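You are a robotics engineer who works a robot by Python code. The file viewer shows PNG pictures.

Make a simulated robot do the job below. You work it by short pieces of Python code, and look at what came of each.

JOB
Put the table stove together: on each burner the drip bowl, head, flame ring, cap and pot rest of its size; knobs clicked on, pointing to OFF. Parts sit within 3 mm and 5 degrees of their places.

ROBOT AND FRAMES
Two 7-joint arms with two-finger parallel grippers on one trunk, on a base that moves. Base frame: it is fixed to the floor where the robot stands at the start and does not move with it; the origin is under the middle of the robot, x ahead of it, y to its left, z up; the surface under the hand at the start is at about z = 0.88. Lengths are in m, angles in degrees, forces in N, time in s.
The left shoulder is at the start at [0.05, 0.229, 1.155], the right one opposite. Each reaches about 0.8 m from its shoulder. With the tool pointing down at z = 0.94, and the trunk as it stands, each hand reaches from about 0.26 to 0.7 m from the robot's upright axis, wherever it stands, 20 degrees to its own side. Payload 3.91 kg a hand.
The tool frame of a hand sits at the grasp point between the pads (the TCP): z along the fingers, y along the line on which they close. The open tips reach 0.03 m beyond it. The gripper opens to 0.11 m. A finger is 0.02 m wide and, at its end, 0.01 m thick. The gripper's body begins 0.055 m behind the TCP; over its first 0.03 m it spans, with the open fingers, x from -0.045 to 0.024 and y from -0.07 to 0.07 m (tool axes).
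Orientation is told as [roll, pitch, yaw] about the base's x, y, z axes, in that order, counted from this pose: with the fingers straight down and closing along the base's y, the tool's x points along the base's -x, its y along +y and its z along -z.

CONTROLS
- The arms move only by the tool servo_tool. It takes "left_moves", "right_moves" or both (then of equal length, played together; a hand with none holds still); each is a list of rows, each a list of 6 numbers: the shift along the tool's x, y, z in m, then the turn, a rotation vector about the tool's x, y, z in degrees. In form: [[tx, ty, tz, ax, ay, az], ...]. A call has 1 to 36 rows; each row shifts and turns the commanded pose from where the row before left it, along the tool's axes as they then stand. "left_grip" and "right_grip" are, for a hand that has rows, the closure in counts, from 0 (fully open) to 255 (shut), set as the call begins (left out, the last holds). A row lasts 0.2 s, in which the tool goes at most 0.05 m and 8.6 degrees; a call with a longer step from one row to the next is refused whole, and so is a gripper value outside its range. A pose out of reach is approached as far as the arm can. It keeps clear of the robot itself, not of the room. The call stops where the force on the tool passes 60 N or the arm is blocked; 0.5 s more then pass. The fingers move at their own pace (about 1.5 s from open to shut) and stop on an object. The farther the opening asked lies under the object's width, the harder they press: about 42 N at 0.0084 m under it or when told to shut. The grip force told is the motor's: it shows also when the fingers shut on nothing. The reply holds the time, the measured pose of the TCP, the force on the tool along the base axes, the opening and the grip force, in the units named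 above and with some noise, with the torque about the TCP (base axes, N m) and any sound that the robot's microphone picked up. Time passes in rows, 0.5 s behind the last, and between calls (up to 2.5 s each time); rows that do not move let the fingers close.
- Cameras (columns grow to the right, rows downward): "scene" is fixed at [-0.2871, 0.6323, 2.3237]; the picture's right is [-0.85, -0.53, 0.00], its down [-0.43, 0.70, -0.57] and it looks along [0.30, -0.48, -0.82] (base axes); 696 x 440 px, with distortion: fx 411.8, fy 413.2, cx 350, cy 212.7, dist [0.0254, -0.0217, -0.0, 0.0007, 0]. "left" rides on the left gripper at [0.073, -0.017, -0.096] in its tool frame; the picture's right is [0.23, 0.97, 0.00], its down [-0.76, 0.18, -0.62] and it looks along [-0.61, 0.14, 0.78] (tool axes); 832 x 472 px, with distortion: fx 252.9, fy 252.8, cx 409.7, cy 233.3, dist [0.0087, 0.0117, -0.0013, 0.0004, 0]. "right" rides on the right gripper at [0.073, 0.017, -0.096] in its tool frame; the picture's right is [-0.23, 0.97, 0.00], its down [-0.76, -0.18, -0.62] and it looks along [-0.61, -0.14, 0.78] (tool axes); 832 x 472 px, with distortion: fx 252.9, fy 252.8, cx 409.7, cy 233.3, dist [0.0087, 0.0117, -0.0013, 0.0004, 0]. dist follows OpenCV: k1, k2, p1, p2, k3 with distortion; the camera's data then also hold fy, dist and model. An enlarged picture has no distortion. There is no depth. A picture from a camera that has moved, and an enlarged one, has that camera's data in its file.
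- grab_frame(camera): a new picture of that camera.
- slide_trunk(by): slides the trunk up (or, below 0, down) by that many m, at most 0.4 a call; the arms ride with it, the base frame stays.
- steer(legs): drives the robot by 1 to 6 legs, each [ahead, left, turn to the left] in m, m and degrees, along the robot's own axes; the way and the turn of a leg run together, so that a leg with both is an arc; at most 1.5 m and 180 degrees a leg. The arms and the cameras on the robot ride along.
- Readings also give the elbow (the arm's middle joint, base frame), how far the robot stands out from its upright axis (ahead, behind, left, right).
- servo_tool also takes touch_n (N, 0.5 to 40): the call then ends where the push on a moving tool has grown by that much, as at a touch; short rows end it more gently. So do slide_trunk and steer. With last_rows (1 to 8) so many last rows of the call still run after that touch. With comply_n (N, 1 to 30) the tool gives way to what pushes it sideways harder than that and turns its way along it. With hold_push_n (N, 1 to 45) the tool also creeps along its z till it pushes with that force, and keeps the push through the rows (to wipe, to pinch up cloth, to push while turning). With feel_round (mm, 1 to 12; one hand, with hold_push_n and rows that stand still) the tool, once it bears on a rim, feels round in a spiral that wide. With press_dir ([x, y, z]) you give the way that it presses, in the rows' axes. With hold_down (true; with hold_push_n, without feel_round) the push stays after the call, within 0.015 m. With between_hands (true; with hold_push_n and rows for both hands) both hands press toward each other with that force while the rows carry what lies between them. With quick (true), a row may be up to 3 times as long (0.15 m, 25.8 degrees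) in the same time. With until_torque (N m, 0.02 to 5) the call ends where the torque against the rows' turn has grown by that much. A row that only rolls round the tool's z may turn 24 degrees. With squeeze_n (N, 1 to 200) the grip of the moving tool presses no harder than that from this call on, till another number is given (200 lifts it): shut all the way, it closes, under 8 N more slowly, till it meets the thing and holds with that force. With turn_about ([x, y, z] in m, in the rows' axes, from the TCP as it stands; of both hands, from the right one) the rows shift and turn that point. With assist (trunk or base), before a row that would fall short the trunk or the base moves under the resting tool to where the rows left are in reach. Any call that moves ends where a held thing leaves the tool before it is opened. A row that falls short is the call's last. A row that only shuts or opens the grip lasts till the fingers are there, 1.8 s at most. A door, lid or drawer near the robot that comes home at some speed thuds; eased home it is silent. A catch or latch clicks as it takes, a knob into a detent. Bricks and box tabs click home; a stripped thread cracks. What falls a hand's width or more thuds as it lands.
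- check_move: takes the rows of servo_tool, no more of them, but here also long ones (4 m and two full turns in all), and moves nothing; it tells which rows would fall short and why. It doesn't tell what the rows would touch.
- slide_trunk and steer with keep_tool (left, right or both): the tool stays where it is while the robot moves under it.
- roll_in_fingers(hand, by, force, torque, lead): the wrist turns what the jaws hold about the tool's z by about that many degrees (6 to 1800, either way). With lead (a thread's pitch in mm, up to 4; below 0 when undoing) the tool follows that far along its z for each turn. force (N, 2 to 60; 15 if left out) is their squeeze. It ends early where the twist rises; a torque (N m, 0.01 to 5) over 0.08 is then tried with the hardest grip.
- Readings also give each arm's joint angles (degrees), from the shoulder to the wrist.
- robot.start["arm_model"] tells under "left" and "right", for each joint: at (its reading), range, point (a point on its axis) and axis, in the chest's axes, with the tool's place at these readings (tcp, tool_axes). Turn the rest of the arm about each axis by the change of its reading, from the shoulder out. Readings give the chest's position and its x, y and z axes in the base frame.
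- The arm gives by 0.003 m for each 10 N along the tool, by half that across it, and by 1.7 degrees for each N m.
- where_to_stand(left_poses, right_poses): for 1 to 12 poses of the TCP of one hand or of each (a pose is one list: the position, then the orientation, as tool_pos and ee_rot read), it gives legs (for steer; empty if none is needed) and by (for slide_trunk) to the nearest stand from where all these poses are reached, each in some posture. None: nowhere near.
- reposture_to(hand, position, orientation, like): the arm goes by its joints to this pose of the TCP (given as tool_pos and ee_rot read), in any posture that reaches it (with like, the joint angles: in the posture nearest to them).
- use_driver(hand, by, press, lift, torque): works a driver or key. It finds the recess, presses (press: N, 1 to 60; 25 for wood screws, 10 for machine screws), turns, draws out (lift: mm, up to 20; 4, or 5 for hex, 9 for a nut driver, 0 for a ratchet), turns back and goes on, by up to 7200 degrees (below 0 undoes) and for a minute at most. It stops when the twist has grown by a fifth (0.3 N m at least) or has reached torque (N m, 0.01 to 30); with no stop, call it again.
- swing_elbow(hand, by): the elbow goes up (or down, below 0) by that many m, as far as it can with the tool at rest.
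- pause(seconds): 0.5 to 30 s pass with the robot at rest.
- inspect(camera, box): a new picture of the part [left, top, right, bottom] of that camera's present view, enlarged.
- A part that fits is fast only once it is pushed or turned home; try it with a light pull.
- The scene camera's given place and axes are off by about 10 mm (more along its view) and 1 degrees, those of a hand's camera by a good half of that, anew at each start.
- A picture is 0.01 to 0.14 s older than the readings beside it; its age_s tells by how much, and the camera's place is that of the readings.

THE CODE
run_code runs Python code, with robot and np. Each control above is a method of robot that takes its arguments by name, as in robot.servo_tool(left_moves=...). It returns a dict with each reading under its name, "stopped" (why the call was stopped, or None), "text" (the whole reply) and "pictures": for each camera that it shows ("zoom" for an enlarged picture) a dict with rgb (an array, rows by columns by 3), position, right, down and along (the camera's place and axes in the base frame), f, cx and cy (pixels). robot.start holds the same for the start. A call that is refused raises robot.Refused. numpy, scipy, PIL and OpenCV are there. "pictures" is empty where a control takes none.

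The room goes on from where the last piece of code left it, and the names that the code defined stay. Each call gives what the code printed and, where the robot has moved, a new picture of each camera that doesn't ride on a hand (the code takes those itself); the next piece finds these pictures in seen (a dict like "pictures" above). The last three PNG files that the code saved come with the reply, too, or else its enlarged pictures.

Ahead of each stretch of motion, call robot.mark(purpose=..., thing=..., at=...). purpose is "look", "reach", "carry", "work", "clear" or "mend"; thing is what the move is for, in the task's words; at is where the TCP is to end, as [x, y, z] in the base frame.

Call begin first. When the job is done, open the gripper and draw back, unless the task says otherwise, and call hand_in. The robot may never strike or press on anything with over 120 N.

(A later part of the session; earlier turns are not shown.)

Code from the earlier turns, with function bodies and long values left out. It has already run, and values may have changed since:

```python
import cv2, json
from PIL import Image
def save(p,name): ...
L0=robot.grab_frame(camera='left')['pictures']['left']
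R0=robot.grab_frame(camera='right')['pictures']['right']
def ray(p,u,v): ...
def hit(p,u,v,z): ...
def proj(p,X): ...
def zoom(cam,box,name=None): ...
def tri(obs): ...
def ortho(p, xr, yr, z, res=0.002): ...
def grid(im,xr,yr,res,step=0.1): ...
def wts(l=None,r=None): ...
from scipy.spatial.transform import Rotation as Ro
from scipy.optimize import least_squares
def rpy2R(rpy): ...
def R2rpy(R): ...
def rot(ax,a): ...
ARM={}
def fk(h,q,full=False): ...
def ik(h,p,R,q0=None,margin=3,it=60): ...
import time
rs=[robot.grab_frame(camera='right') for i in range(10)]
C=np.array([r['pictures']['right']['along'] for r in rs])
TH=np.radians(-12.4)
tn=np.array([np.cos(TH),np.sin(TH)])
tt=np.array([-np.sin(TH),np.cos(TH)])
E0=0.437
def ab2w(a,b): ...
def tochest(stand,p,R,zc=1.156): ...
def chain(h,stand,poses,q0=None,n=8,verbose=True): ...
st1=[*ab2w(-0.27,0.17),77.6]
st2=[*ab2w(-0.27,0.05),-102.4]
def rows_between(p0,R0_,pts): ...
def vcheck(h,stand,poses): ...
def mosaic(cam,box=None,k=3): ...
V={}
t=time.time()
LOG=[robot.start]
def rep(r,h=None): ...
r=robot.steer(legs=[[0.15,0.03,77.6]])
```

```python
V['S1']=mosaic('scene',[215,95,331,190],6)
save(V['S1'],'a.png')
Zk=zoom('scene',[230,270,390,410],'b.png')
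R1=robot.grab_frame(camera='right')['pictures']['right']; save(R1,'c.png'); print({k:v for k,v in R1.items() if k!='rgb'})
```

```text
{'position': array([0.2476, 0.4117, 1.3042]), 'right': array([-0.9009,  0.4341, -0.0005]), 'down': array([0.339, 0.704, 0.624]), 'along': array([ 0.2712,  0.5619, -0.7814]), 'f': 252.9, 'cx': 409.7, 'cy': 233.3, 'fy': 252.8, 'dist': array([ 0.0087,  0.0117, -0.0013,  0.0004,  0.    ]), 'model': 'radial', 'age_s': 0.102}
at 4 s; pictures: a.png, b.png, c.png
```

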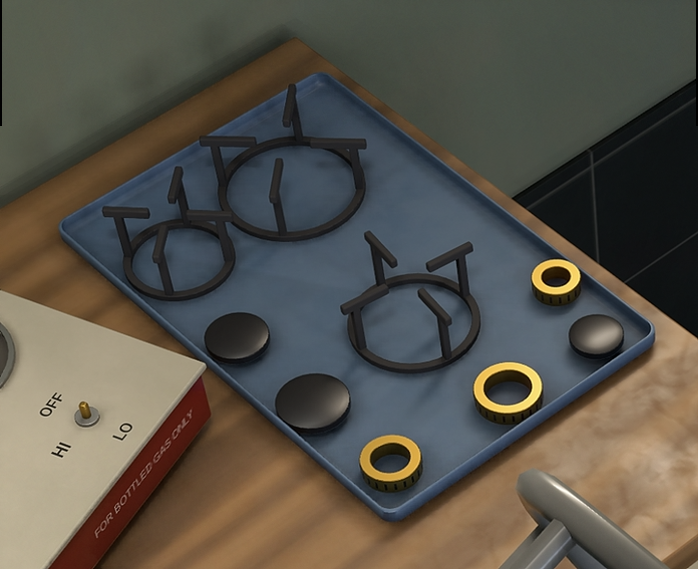

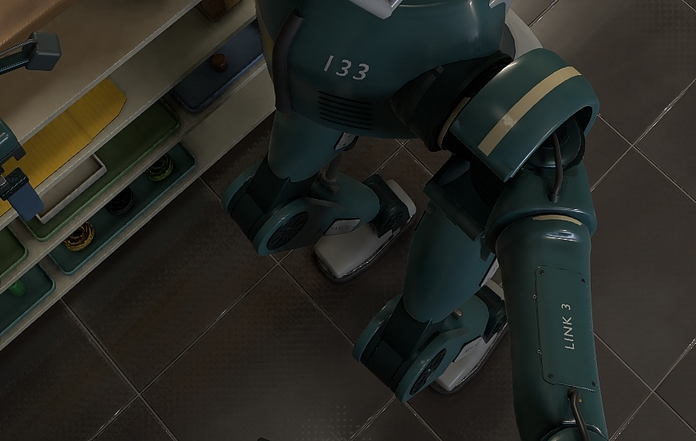

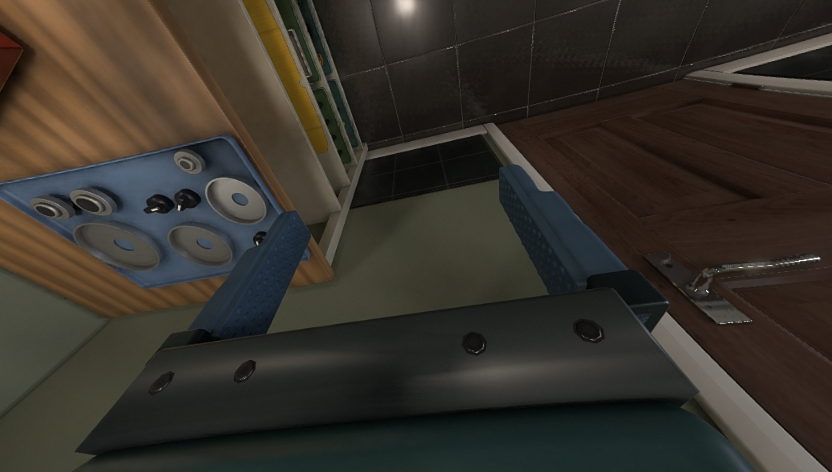

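```python
for z in (0.35,0.42,0.5):
    a=hit(Zk,222,200,z); b=hit(Zk,405,400,z); print(z,a,b,np.linalg.norm(a-b), 'a of right knee',a[:2]@tn-E0)
print('foot',hit(Zk,311,252,0.0),hit(Zk,311,252,0.0)[:2]@tn-E0,'shelf',hit(Zk,0,352,0.08)[:2]@tn-E0,hit(Zk,270,113,0.08)[:2]@tn-E0)
print('edge',[hit(R1,u,v,0.88)[:2]@tn-E0 for u,v in [(157,0),(240,133),(330,278)]])
V['R1']=mosaic('right',[0,100,340,300],3); save(V['R1'],'a.png')
```

```text
0.35 [0.3839 0.2793 0.35  ] [-0.01    0.3695  0.35  ] 0.4041010703162504 a of right knee -0.12204030110789871
0.42 [0.3601 0.2919 0.42  ] [-0.0198  0.3788  0.42  ] 0.3897690670117272 a of right knee -0.14797117308229707
0.5 [0.3329 0.3062 0.5   ] [-0.0311  0.3895  0.5   ] 0.37338963466370056 a of right knee -0.17760645533875252
foot [0.3128 0.2079 0.    ] -0.17616423639844814 shelf 0.04361415312285333 0.03870262701487032
edge [np.float64(0.008181528840659757), np.float64(0.014382207207520314), np.float64(0.021549519294900232)]
at 4 s; pictures: a.png
```

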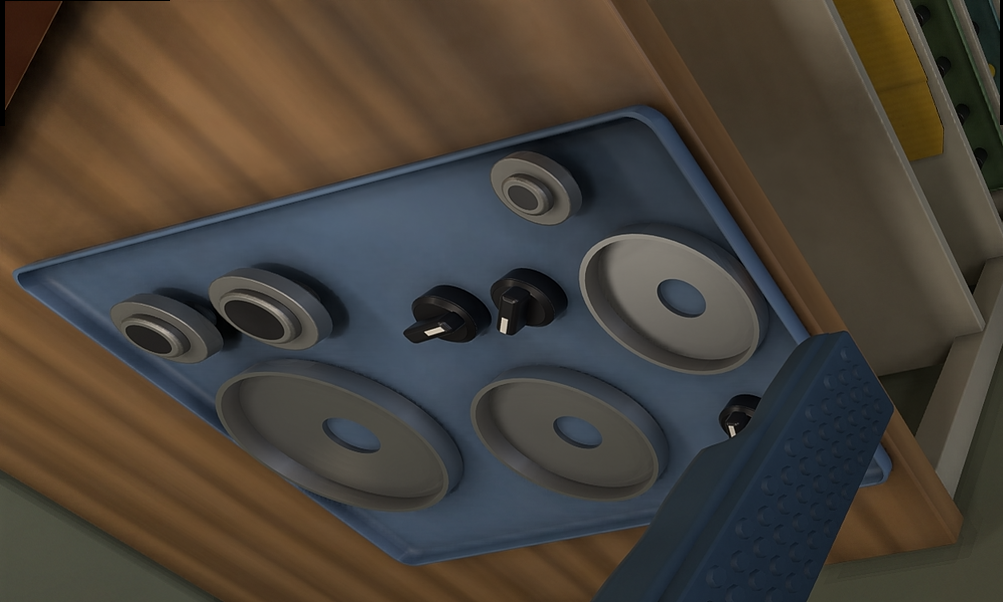

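```python
r=robot.steer(legs=[[0.046,-0.101,0.0]]); rep(r)
R2=robot.grab_frame(camera='right')['pictures']['right']; save(R2,'c.png'); print({k:v for k,v in R2.items() if k!='rgb'})
def camR(p):
    M=np.array([p['right'],p['down'],p['along']]).T; U,_,Vt=np.linalg.svd(M); return U@Vt
for p,rr,h in [(R0,LOG[0],'right'),(R1,LOG[1],'right'),(R2,LOG[2],'right'),(L0,LOG[0],'left')]:
    Rt=rpy2R(rr[h+'_ee_rot']); print(h,Rt.T@(p['position']-np.array(rr[h+'_tool_pos'])),Ro.from_matrix(Rt.T@camR(p)).as_rotvec(degrees=True))
for h,p in (('right',R0),('left',L0)):
    Rt=ARM[h]['R']; print(h,Rt.T@(p['position']-ARM[h]['tcp']-[0,0,1.156]),Ro.from_matrix(Rt.T@camR(p)).as_rotvec(degrees=True))
```

```text
left pos [-0.0016, 0.6591, 1.1733] rot [0.0, -0.1, 77.5] F [-1.2, -0.1, -0.2] T [-0.02, -0.02, 0.0] w 0.1101 gf 0.0 q [110.6, 49.3, -81.9, 83.9, -78.1, 114.7, -141.7]
right pos [0.3755, 0.4997, 1.2092] rot [0.1, -0.1, 77.4] F [-0.2, 0.5, -0.7] T [-0.03, 0.02, 0.0] w 0.11 gf 0.1 q [122.7, 29.5, -87.6, 93.5, -59.5, 105.8, -111.0]
{'stopped': "stopped in leg 1: the robot was blocked (the scanner: something stands in the base's way); the commanded pose is now the measured one", 'time_s': 9.2, 'robot x, y, heading': [0.188, 0.1317, 77.6], 'chest position': [0.1863, 0.1288, 1.1554], 'stops so far': 1, 'stopped in leg 1': "the robot was blocked (the scanner: something stands in the base's way); the commanded pose is now the measured one"}
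{'position': array([0.3418, 0.4322, 1.3031]), 'right': array([-0.9004,  0.4351,  0.0007]), 'down': array([0.3405, 0.7037, 0.6236]), 'along': array([ 0.2708,  0.5617, -0.7818]), 'f': 252.9, 'cx': 409.7, 'cy': 233.3, 'fy': 252.8, 'dist': array([ 0.0087,  0.0117, -0.0013,  0.0004,  0.    ]), 'model': 'radial', 'age_s': 0.102}
right [ 0.0719  0.0169 -0.095 ] [-27.3265 -34.6174  98.666 ]
right [ 0.0723  0.0164 -0.0954] [-27.2629 -34.6142  98.7029]
right [ 0.0731  0.0183 -0.094 ] [-27.2868 -34.5633  98.7894]
left [ 0.0715 -0.0178 -0.0944] [-32.5897 -25.6501  73.6601]
right [ 0.0721  0.0168 -0.0946] [-27.3509 -34.5391  98.7179]
left [ 0.0725 -0.0174 -0.0938] [-32.5379 -25.7283  73.7155]
at 9 s; pictures: scene, c.png
```

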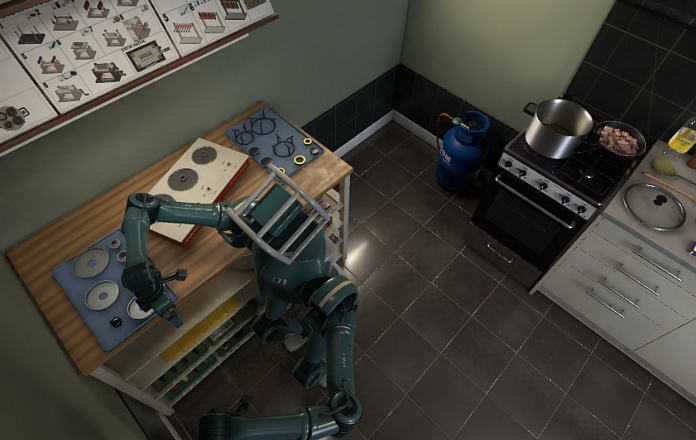

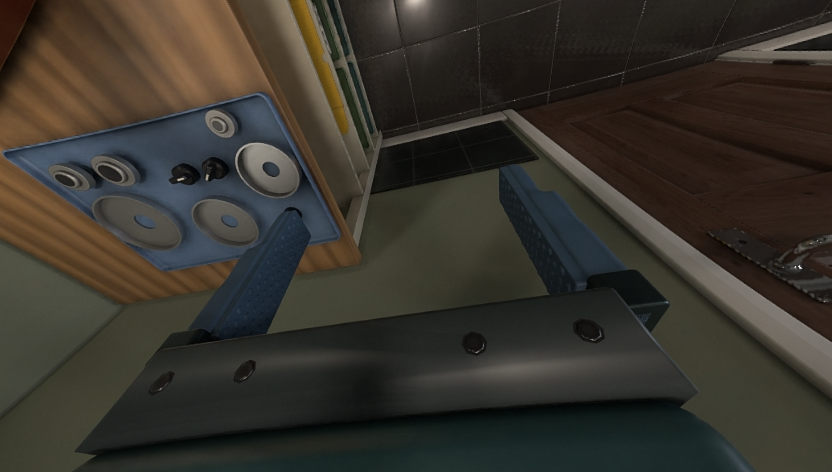

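```python
V['R2']=mosaic('right',[0,70,340,290],3)
MOUNT={'right':(np.array([0.0724,0.0171,-0.0948]),Ro.from_rotvec([-27.31,-34.58,98.72],degrees=True).as_matrix()),
       'left':(np.array([0.0724,-0.0171,-0.0945]),Ro.from_rotvec([-32.55,-25.70,73.70],degrees=True).as_matrix())}
def tool_from_cam(p,h):
    Rt=camR(p)@MOUNT[h][1].T; return np.array(p['position'])-Rt@MOUNT[h][0],Rt
CMD={}
def sync(h):
    r=LOG[-1]; p=robot.grab_frame(camera=h)['pictures'][h]; pc,Rc=tool_from_cam(p,h)
    CMD[h]=((pc+np.array(r[h+'_tool_pos']))/2,Rc)
def path_rows(p0,R0_,vias,vmax=0.04,wmax=7.5,blend=0.04,ease=2):
    pts=[(np.array(p0,float),R0_)]+[(np.array(p,float),(rpy2R(R) if np.ndim(R)==1 else R)) for p,R in vias]
    # dense polyline in (position, unwrapped rotation)
    P=[];Q=[]
    for (a,Ra),(b,Rb) in zip(pts[:-1],pts[1:]):
        rv=Ro.from_matrix(Rb@Ra.T).as_rotvec(); L=max(np.linalg.norm(b-a)/vmax,np.degrees(np.linalg.norm(rv))/wmax)
        n=max(2,int(np.ceil(L*20)))
        for s in np.arange(n)/n:
            P.append(a+(b-a)*s); Q.append(Ro.from_matrix(Ro.from_rotvec(rv*s).as_matrix()@Ra).as_quat())
    P.append(pts[-1][0]); Q.append(Ro.from_matrix(pts[-1][1]).as_quat()); P=np.array(P);Q=np.array(Q)
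    for i in range(1,len(Q)):
        if Q[i]@Q[i-1]<0: Q[i]*=-1
    if len(vias)>1 and blend>0:
        w=int(blend/vmax*20); N=len(P); P2=P.copy();Q2=Q.copy()
        for i in range(N):
            k=min(w,i,N-1-i); P2[i]=P[i-k:i+k+1].mean(0); Q2[i]=Q[i-k:i+k+1].mean(0)
        P,Q=P2,Q2/np.linalg.norm(Q2,axis=1)[:,None]
    RR=Ro.from_quat(Q)
    ds=np.maximum(np.linalg.norm(np.diff(P,axis=0),axis=1)/vmax,np.degrees((RR[1:]*RR[:-1].inv()).magnitude())/wmax)+1e-9
    S=np.r_[0,np.cumsum(ds)]; L=S[-1]
    n=max(1,int(np.ceil(L)))
    while True:
        i=np.arange(n); wts_=np.minimum(1,np.minimum(i+1,n-i)/(ease+1))
        if wts_.sum()>=L-1e-6: break
        n+=1
    ss=np.cumsum(wts_)/wts_.sum()*L
    out=[]
    for s in ss:
        p=np.array([np.interp(s,S,P[:,k]) for k in range(3)]); q=np.array([np.interp(s,S,Q[:,k]) for k in range(4)])
        out.append((p,Ro.from_quat(q/np.linalg.norm(q)).as_matrix()))
    return rows_between(pts[0][0],pts[0][1],out),out
def apply_rows(p,R,rows):
    for r in rows:
        p=p+R@np.array(r[:3]); R=R@Ro.from_rotvec(r[3:],degrees=True).as_matrix()
    return p,R
def cnt(w): return int(np.clip(round(255*(1-w/0.11)),0,255))
def go(h,vias,width=None,vmax=0.04,wmax=7.5,blend=0.04,ease=2,still=0,check=True,**kw):
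    rows,out=path_rows(*CMD[h],vias,vmax,wmax,blend,ease)
    rows=rows+[[0.]*6]*still
    assert len(rows)<=36,len(rows)
    if check:
        c=robot.check_move(**{h+'_moves':rows})
        if 'every row is in reach' not in c['text']:
            print('CHECK:',c['text']); raise RuntimeError('not in reach')
    if width is not None: kw[h+'_grip']=cnt(width)
    r=robot.servo_tool(**{h+'_moves':rows},**kw); rep(r,h)
    if r['stopped']: sync(h)
    else: CMD[h]=out[-1]
    pc,Rc=tool_from_cam(robot.grab_frame(camera=h)['pictures'][h],h)
    print('rows',len(rows),'cmd',CMD[h][0],R2rpy(CMD[h][1]).round(2),'cam-tcp',pc,R2rpy(Rc).round(2))
    return r
sync('right'); print(CMD['right'][0],R2rpy(CMD['right'][1]))
robot.mark(purpose='reach',thing='large drip bowl',at=[0.90,0.465,0.91])
r=go('right',[([0.66,0.50,1.11],[0,0,0])])
R3=robot.grab_frame(camera='right')['pictures']['right']; save(R3,'c.png')
```

```text
[0.3748 0.4995 1.2088] [ 0.1209 -0.0729 77.3392]
right pos [0.6609, 0.5011, 1.1084] rot [-0.1, -0.3, 0.1] F [-0.2, 0.1, -0.1] T [-0.05, -0.05, -0.01] w 0.11 gf 0.2 q [122.9, 61.0, -109.2, 87.8, -75.1, 100.7, -77.0]
{'stopped': None, 'time_s': 12.3, "right joints allow a turn about the tool's z of": [250.0, -90.0], 'robot x, y, heading': [0.188, 0.1317, 77.6], 'chest position': [0.1881, 0.128, 1.1535], 'stops so far': 1}
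rows 13 cmd [0.66 0.5  1.11] [0. 0. 0.] cam-tcp [0.6614 0.5009 1.109 ] [-0.   -0.3   0.01]
at 12 s; pictures: scene, c.png
```

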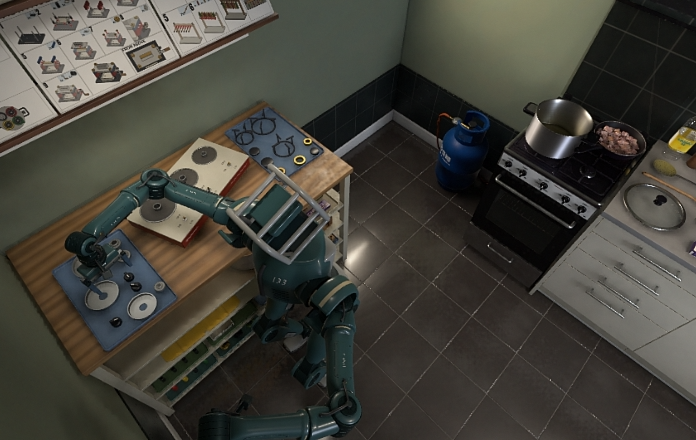

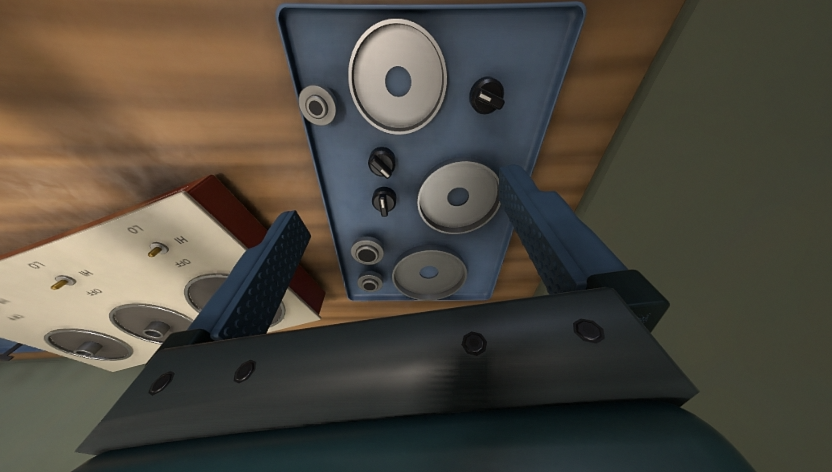

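```python
V['R3']=mosaic('right',[0,0,600,375],3); print(V['R3']['rgb'].shape)
def crop(p,X,half,name=None,scale=None,draw=None):
    u,v=proj(p,X)[0]; u,v=int(u),int(v); hw,hh=(half,half) if np.isscalar(half) else half
    scale=scale or 1
    M=np.array([[scale,0,-(u-hw)*scale+(scale-1)/2],[0,scale,-(v-hh)*scale+(scale-1)/2]],float)
    im=cv2.warpAffine(p['rgb'],M,(int(2*hw*scale),int(2*hh*scale)),flags=cv2.INTER_CUBIC)
    o=dict(p); o.update(rgb=im,f=p['f']*scale,cx=p['cx']*scale+M[0,2],cy=p['cy']*scale+M[1,2])
    if name: save(o,name)
    return o
Image.fromarray(V['R3']['rgb'][0:930,800:1800]).save('a.png')
Image.fromarray(V['R3']['rgb'][500:1130,0:1000]).save('b.png')
Zq=zoom('right',[340,130,480,305],'c.png')
```

```text
(1119, 1754, 3)
at 12 s; pictures: a.png, b.png, c.png
```

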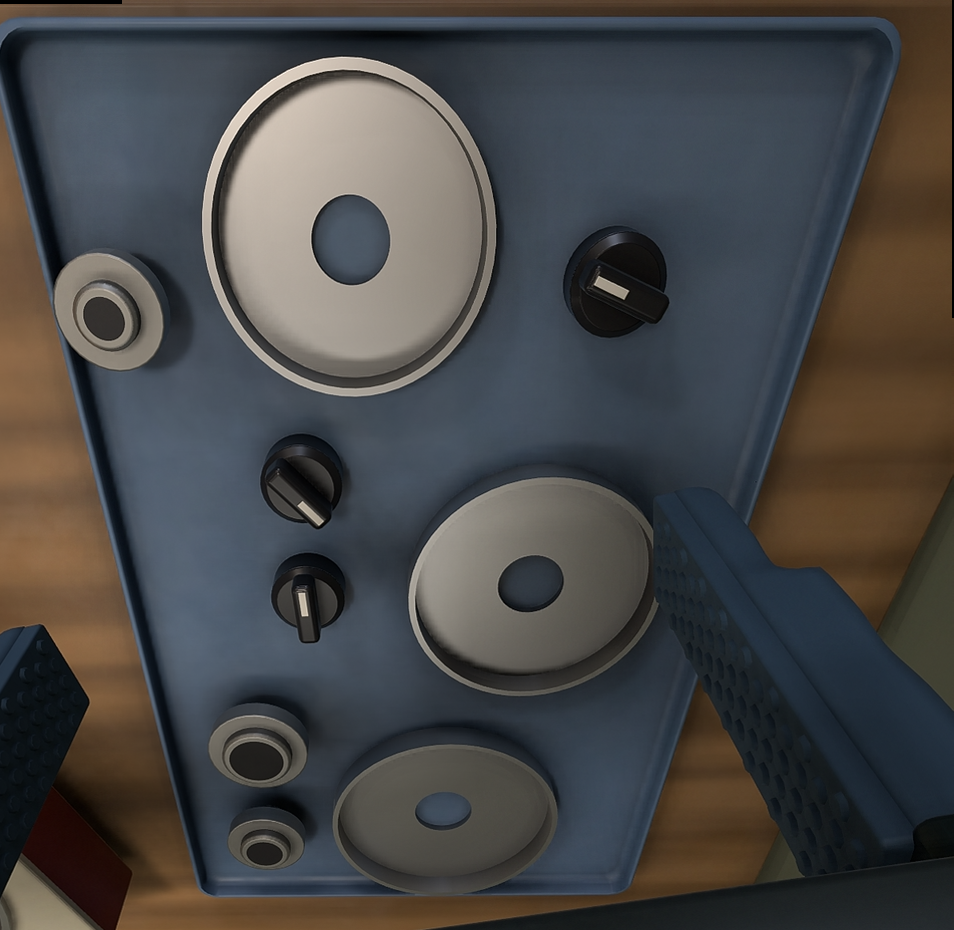

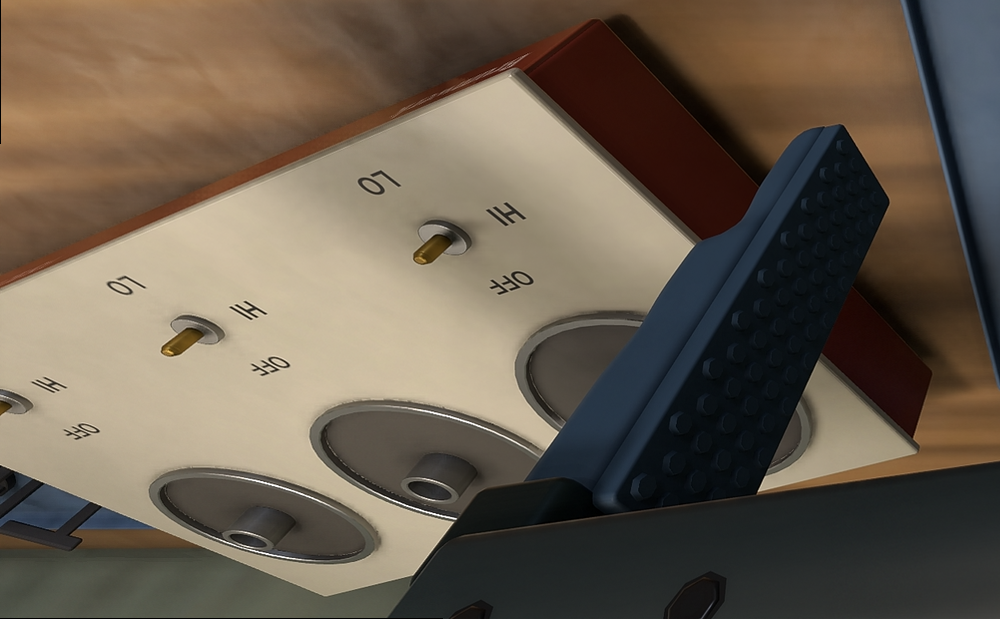

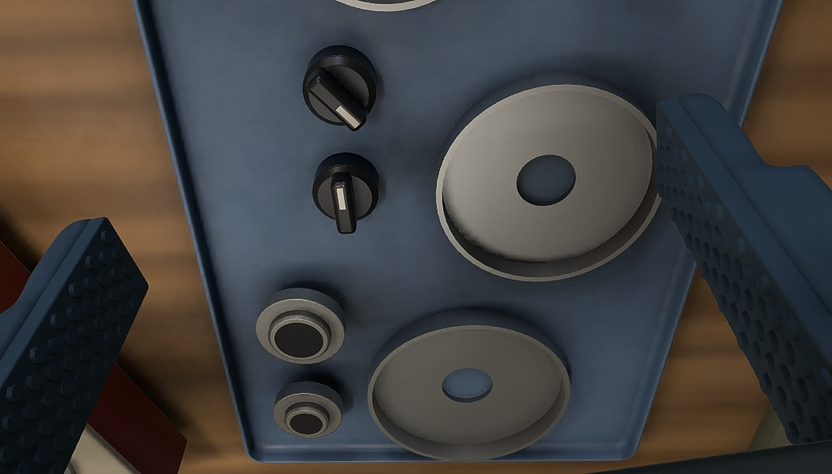

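```python
A3=dict(bS=(1151,240),bM=(1331,583),bL=(1243,811),hS=(903,317),hL=(1058,762),hM=(1064,854))
A1=dict(bS=(681,298),bM=(577,432),bL=(351,435),hS=(522,195),hL=(254,321),hM=(152,340))
X0={}
for k in A3:
    X0[k],e=tri([(V['R3'],*A3[k]),(V['R1'],*A1[k])]); print(k,X0[k],e)
for k,pts in dict(bS=[(1003,225),(1296,225),(1145,57),(1157,396)],bM=[(1209,600),(1340,477),(1320,695)],bL=[(1133,815),(1357,815),(1245,741)]).items():
    print(k,[np.linalg.norm(hit(V['R3'],u,v,X0[k][2]+0.012)[:2]-X0[k][:2]).round(4) for u,v in pts])
```

```text
bS [0.6273 0.4952 0.9067] [1.9, 1.9]
bM [0.7718 0.5395 0.9115] [1.9, 1.9]
bL [0.9091 0.4745 0.9124] [2.9, 2.9]
hS [0.6274 0.411  0.9306] [2.6, 2.6]
hL [0.8307 0.3949 0.9338] [3.2, 3.2]
hM [0.8966 0.3762 0.9351] [2.8, 2.8]
bS [np.float64(0.0459), np.float64(0.0492), np.float64(0.0483), np.float64(0.0468)]
bM [np.float64(0.0525), np.float64(0.0551), np.float64(0.0527)]
bL [np.float64(0.0603), np.float64(0.0635), np.float64(0.0672)]
at 12 s; pictures: none, as the robot has not moved
```

```python
r=go('right',[([0.84,0.47,1.05],[0,0,-60])])
R4=robot.grab_frame(camera='right')['pictures']['right']; save(R4,'c.png')
V['R4']=mosaic('right',[0,0,832,340],3); save(dict(rgb=cv2.resize(V['R4']['rgb'],None,fx=0.6,fy=0.6,interpolation=cv2.INTER_AREA)),'b.png')
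```

```text
right pos [0.841, 0.4692, 1.0486] rot [-0.3, 0.0, -59.8] F [0.6, 0.2, 0.0] T [0.0, 0.01, -0.01] w 0.11 gf 0.0 q [116.0, 65.7, -114.4, 59.6, -80.7, 95.1, -50.7]
{'stopped': None, 'time_s': 14.8, "right joints allow a turn about the tool's z of": [220.0, -120.0], 'robot x, y, heading': [0.188, 0.1317, 77.6], 'chest position': [0.188, 0.128, 1.1535], 'stops so far': 1}
rows 10 cmd [0.84 0.47 1.05] [  0.   0. -60.] cam-tcp [0.8423 0.4698 1.0488] [ -0.    -0.05 -59.66]
at 15 s; pictures: scene, c.png, b.png
```

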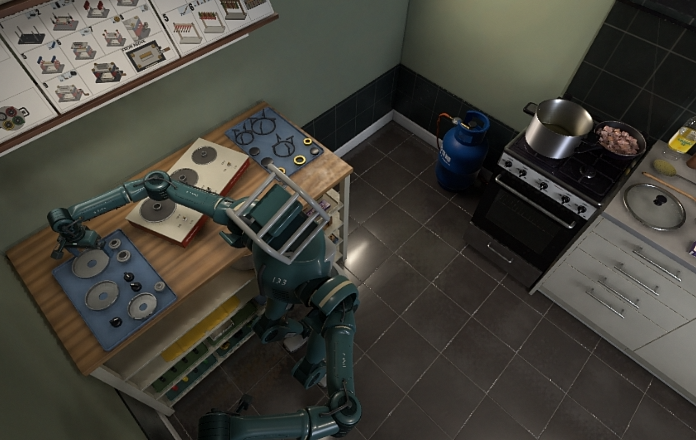

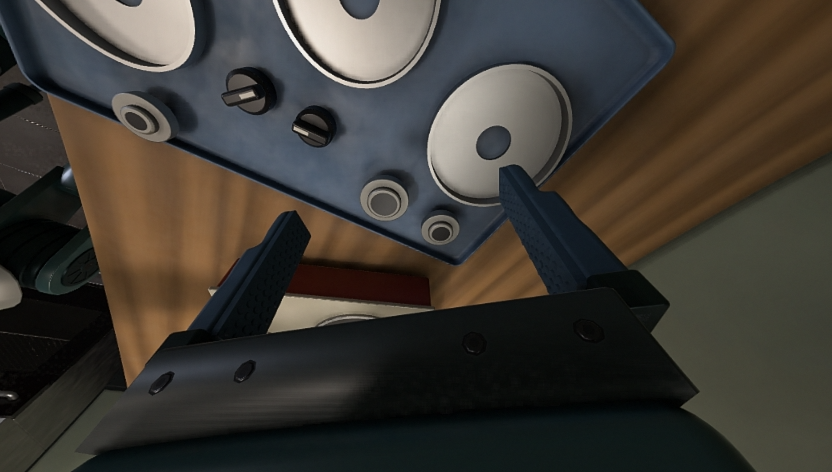

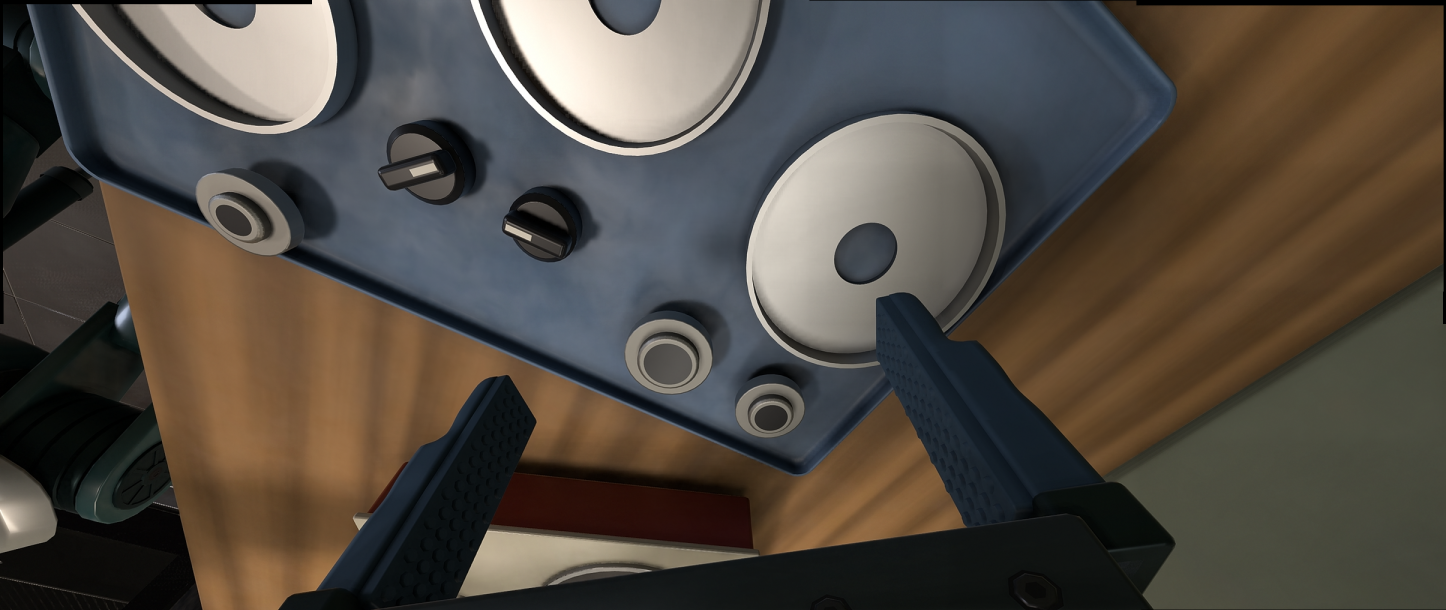

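```python
from scipy.ndimage import map_coordinates, gaussian_filter
CAL={'right':np.zeros(6),'left':np.zeros(6),'scene':np.zeros(6)}
def pose(p,cal=None,dv=None):
    cal=CAL[p['cam']] if cal is None else cal
    R=camR(p); o=np.array(p['position'])+R@cal[:3]; R=R@Ro.from_rotvec(cal[3:]).as_matrix()
    dv=p.get('dv') if dv is None else dv
    if dv is not None: o=o+dv[:3]; R=Ro.from_rotvec(dv[3:]).as_matrix()@R
    return o,R
def C(p):
    o,R=pose(p); q=dict(p); q.update(position=o,right=R[:,0],down=R[:,1],along=R[:,2]); return q
def pj(p,X,oR=None):
    o,R=oR or pose(p); c=(np.atleast_2d(X)-o)@R
    return np.stack([p['f']*c[:,0]/c[:,2]+p['cx'],p['f']*c[:,1]/c[:,2]+p['cy']],1)
def bp(p,uv,z,oR=None):
    o,R=oR or pose(p); uv=np.atleast_2d(uv).astype(float)
    d=np.stack([(uv[:,0]-p['cx'])/p['f'],(uv[:,1]-p['cy'])/p['f'],np.ones(len(uv))],1)@R.T
    return o+d*((z-o[2])/d[:,2])[:,None]
A4={k:tuple((np.array(v)+0.5)/0.6-0.5) for k,v in dict(bL=(866,253),hL=(668,361),hM=(771,417),hS=(234,220)).items()}
obs=[('R3',k,v) for k,v in A3.items()]+[('R1',k,v) for k,v in A1.items()]+[('R4',k,v) for k,v in A4.items()]
keys=list(X0)
def res(x):
    cal=x[:6]; X=x[6:].reshape(-1,3); e=[]
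    for vn,k,uv in obs: e+=list((pj(V[vn],X[keys.index(k)],pose(V[vn],cal))[0]-uv)/1.5)
    return np.r_[e,cal[:3]/0.005,cal[3:]/np.radians(0.6)]
s=least_squares(res,np.r_[np.zeros(6),np.concatenate([X0[k] for k in keys])],x_scale=0.01)
print(s.x[:3],np.degrees(s.x[3:6]),s.fun.round(1)); print(dict(zip(keys,s.x[6:].reshape(-1,3))))
Zt1=zoom('right',[240,190,350,280],'a.png'); Zt2=zoom('right',[470,150,580,240],'b.png')
```

```text
[0.0045 0.0039 0.0031] [0.4356 0.4257 0.175 ] [-0.2  0.1 -0.1  0.   0.5 -0.2 -0.9  0.2  0.4 -0.4  1.2  0.   0.2  0.2  0.1  0.1 -0.  -0.1 -0.2  0.2  1.   0.2 -1.1 -0.6 -0.1  0.3  0.   1.3 -0.4
 -0.6  0.2 -0.8  0.9  0.8  0.6  0.7  0.7  0.3]
{'bS': array([0.6328, 0.502 , 0.8908]), 'bM': array([0.7889, 0.5495, 0.8884]), 'bL': array([0.9331, 0.4814, 0.8893]), 'hS': array([0.6324, 0.4148, 0.9182]), 'hL': array([0.8432, 0.3992, 0.9186]), 'hM': array([0.9141, 0.3792, 0.9179])}
at 15 s; pictures: a.png, b.png
```

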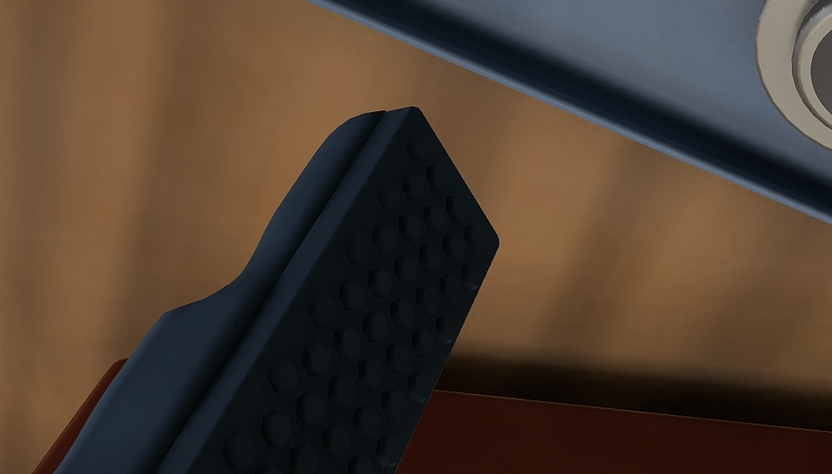

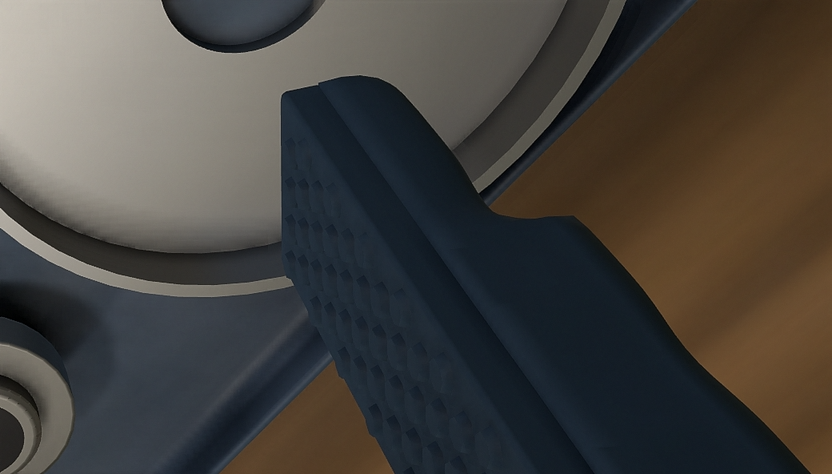

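```python
CAL['right']=s.x[:6].copy(); X1=dict(zip(keys,s.x[6:].reshape(-1,3)))
def toolcam(p,h,cal=None):
    cal=CAL[h] if cal is None else cal
    t,R=MOUNT[h]; return t+R@cal[:3],R@Ro.from_rotvec(cal[3:]).as_matrix()
TIPS={'right':[(Zt1,(416,105),[0.01,-0.055,0.03]),(Zt1,(501,243),[-0.01,-0.055,0.03]),(Zt2,(282,94),[0.01,0.055,0.03]),(Zt2,(283,270),[-0.01,0.055,0.03])]}
for p,uv,X in TIPS['right']: print(bp(p,uv,0.03,toolcam(p,'right')),bp(p,uv,0.03,toolcam(p,'right',np.zeros(6))))
def circ(c,r,n=90):
    t=np.arange(n)*2*np.pi/n; return np.stack([c[0]+r*np.cos(t),c[1]+r*np.sin(t),np.full(n,c[2])],1)
def edges(p,c,r,w=0.0015,pol=0,n=90,wpx=None,thr=3.0):
    """edge points near a level circle; pol=+1: brighter outside, -1: brighter inside"""
    uv=pj(p,circ(c,r,n)); uo=pj(p,circ(c,r+w,n)); tg=np.roll(uv,-1,0)-np.roll(uv,1,0); nr=np.stack([tg[:,1],-tg[:,0]],1); nr/=np.linalg.norm(nr,axis=1)[:,None]
    d=((uo-uv)*nr).sum(1); nr*=np.sign(d)[:,None]; W=np.maximum(np.abs(d),1.5) if wpx is None else np.full(n,wpx)
    H,Wd=p['rgb'].shape[:2]; x0,y0=np.maximum(uv.min(0)-40,0).astype(int); x1,y1=np.minimum(uv.max(0)+40,[Wd,H]).astype(int)
    if x1-x0<10 or y1-y0<10: return np.zeros((0,2))
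    im=cv2.GaussianBlur(p['rgb'][y0:y1,x0:x1].astype(np.float32),(0,0),0.8); out=[]
    for i in range(n):
        if not(6<uv[i,0]<Wd-7 and 6<uv[i,1]<H-7): continue
        ss=np.arange(-W[i]-1,W[i]+1.01,0.25); t_=np.array([-nr[i,1],nr[i,0]])
        pr=0
        for k in (-1,0,1):
            q=uv[i]+ss[:,None]*nr[i]+k*t_-[x0,y0]
            pr=pr+cv2.remap(im,q[None,:,0].astype(np.float32),q[None,:,1].astype(np.float32),cv2.INTER_CUBIC,borderMode=cv2.BORDER_REPLICATE)[0]/3
        g=(pr[4:]-pr[:-4]); s2=ss[2:-2]
        m=np.linalg.norm(g,axis=1)/np.sqrt(3)
        if pol: m=m*(np.sign(g.sum(1))==pol)
        j=m.argmax()
        if m[j]<thr or j==0 or j==len(m)-1: continue
        lo,hi=max(0,j-3),min(len(m),j+4); ww=np.maximum(m[lo:hi]-0.7*m[j],0)
        out.append(uv[i]+nr[i]*(s2[lo:hi]@ww/ww.sum()))
    return np.array(out).reshape(-1,2)
def fit2(p,uv,z,r=None,tol=0.0004,rr=None):
    P=bp(p,uv,z)[:,:2]; rng=np.random.default_rng(0); best=None
    if len(P)<8: return None
    for it in range(300):
        a,b,c=P[rng.choice(len(P),3,replace=False)]
        A=2*np.array([b-a,c-a])
        if abs(np.linalg.det(A))<1e-9: continue
        m=np.linalg.solve(A,[b@b-a@a,c@c-a@a]); R_=np.linalg.norm(a-m)
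        if rr and not(rr[0]<R_<rr[1]): continue
        e=np.abs(np.linalg.norm(P-m,axis=1)-R_); sc=np.maximum(0,1-(e/tol)**2).sum()
        if best is None or sc>best[0]: best=(sc,m,R_,e<tol)
    if best is None: return None
    _,m,R_,inl=best
    for _ in range(2):
        f=least_squares(lambda x:np.linalg.norm(P[inl]-x[:2],axis=1)-(x[2] if r is None else r),[*m,R_],x_scale=0.001)
        m,R_=f.x[:2],(f.x[2] if r is None else r); e=np.linalg.norm(P-m,axis=1)-R_; inl=np.abs(e)<tol
        if inl.sum()<5: return None
    return dict(c=np.r_[m,z],r=R_,uv=uv[inl],n=int(inl.sum()),rms=float(e[inl].std()))
def find(p,c,r,w=0.002,pol=0,fixr=False,tol=0.0004,dr=None,thr=3.0):
    dr=dr or w
    f=fit2(p,edges(p,c,r,w,pol,thr=thr),c[2],None,tol,(r-dr,r+dr))
    if f is None: return None
    return fit2(p,edges(p,f['c'],f['r'],min(w,0.0008),pol,thr=thr),c[2],r if fixr else None,tol,(r-dr,r+dr))
def show(p,X,half,fits=(),circles=(),scale=1,name=None,gain=1):
    q=crop(C(p),X,half,None,scale); im=(q['rgb'].astype(float)*gain).clip(0,255).astype(np.uint8).copy(); oR=pose(p)
    for f in fits:
        if f is None: continue
        for u,v in pj(q,bp(p,f['uv'],f['c'][2]),oR): cv2.circle(im,(int(round(u)),int(round(v))),1,(255,0,0),-1)
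    for c,r_ in circles:
        for u,v in pj(q,circ(c,r_,60),oR): cv2.circle(im,(int(round(u)),int(round(v))),1,(0,255,0),-1)
    if name: Image.fromarray(im).save(name)
    return im
def ps(f): return 'none' if f is None else 'c %s r %.4f n %d rms %.2f'%(f['c'],f['r'],f['n'],f['rms']*1000)
E={}
for k,r_ in dict(bS=0.0135,bM=0.014,bL=0.015).items():
    for vn in ['R1','R2','R3','R4']:
        f=find(V[vn],X1[k],r_,0.003,+1); print(k,vn,ps(f)); E[(k+'_hole',vn)]=f
for k,r_ in dict(bS=0.0505,bM=0.058,bL=0.066).items():
    for vn in ['R1','R2','R3','R4']:
        f=find(V[vn],X1[k]+[0,0,0.011],r_,0.003,-1); print(k,'rim',vn,ps(f)); E[(k+'_rim',vn)]=f
for k,r_ in dict(hS=0.008,hM=0.0105,hL=0.0145).items():
    for vn in ['R1','R2','R3','R4']:
        f=find(V[vn],X1[k],r_,0.002,+1); print(k,vn,ps(f)); E[(k+'_top',vn)]=f
for vn,nm in (('R2','a.png'),('R3','b.png'),('R4','c.png')):
    show(V[vn],[0.78,0.47,0.89],(520,450) if vn!='R2' else (480,300),[f for (k,v),f in E.items() if v==vn],name=nm)
```

```text
[[ 0.0032 -0.0618  0.03  ]] [[ 0.0079 -0.0671  0.03  ]]
[[-0.017  -0.0616  0.03  ]] [[-0.0125 -0.0671  0.03  ]]
[[0.0025 0.0542 0.03  ]] [[0.0076 0.0497 0.03  ]]
[[-0.0182  0.054   0.03  ]] [[-0.0132  0.0495  0.03  ]]
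bS R1 c [0.6328 0.502  0.8908] r 0.0139 n 90 rms 0.08
bS R2 c [0.6303 0.5021 0.8908] r 0.0138 n 90 rms 0.06
bS R3 c [0.633  0.5018 0.8908] r 0.0140 n 90 rms 0.01
bS R4 c [0.6297 0.5007 0.8908] r 0.0140 n 32 rms 0.02
bM R1 c [0.7888 0.5497 0.8884] r 0.0153 n 90 rms 0.12
bM R2 c [0.7858 0.5495 0.8884] r 0.0153 n 90 rms 0.11
bM R3 c [0.7894 0.5492 0.8884] r 0.0155 n 90 rms 0.04
bM R4 c [0.7855 0.5489 0.8884] r 0.0157 n 35 rms 0.01
bL R1 c [0.9333 0.4817 0.8893] r 0.0169 n 74 rms 0.14
bL R2 c [0.9298 0.4815 0.8893] r 0.0168 n 81 rms 0.13
bL R3 c [0.9332 0.4808 0.8893] r 0.0168 n 90 rms 0.07
bL R4 c [0.9329 0.4807 0.8893] r 0.0171 n 90 rms 0.05
bS rim R1 c [0.6336 0.5026 0.9018] r 0.0496 n 64 rms 0.17
bS rim R2 c [0.6312 0.5023 0.9018] r 0.0498 n 87 rms 0.20
bS rim R3 c [0.6332 0.5018 0.9018] r 0.0503 n 90 rms 0.04
bS rim R4 c [0.629  0.5003 0.9018] r 0.0505 n 41 rms 0.10
bM rim R1 c [0.7911 0.5509 0.8994] r 0.0585 n 52 rms 0.15
bM rim R2 c [0.7874 0.5492 0.8994] r 0.0572 n 55 rms 0.16
bM rim R3 c [0.7901 0.5492 0.8994] r 0.0584 n 81 rms 0.14
bM rim R4 c [0.7853 0.5489 0.8994] r 0.0593 n 42 rms 0.04
bL rim R1 c [0.9367 0.4831 0.9003] r 0.0668 n 44 rms 0.17
bL rim R2 c [0.9328 0.4827 0.9003] r 0.0666 n 47 rms 0.15
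bL rim R3 c [0.9349 0.4806 0.9003] r 0.0661 n 64 rms 0.17
bL rim R4 c [0.9335 0.4804 0.9003] r 0.0668 n 80 rms 0.20
hS R1 c [0.6331 0.4158 0.9182] r 0.0069 n 90 rms 0.03
hS R2 c [0.6305 0.4161 0.9182] r 0.0069 n 90 rms 0.03
hS R3 c [0.6329 0.4152 0.9182] r 0.0069 n 90 rms 0.02
hS R4 c [0.6319 0.4142 0.9182] r 0.0069 n 90 rms 0.04
hM R1 c [0.9152 0.3787 0.9179] r 0.0103 n 83 rms 0.11
hM R2 c [0.9117 0.3788 0.9179] r 0.0103 n 90 rms 0.10
hM R3 c [0.9135 0.3784 0.9179] r 0.0102 n 90 rms 0.06
hM R4 c [0.9144 0.3782 0.9179] r 0.0103 n 90 rms 0.05
hL R1 c [0.8428 0.3982 0.9186] r 0.0138 n 90 rms 0.13
hL R2 c [0.8398 0.3984 0.9186] r 0.0138 n 90 rms 0.12
hL R3 c [0.8426 0.398  0.9186] r 0.0137 n 90 rms 0.05
hL R4 c [0.8432 0.3977 0.9186] r 0.0138 n 90 rms 0.05
at 15 s; pictures: a.png, b.png, c.png
```

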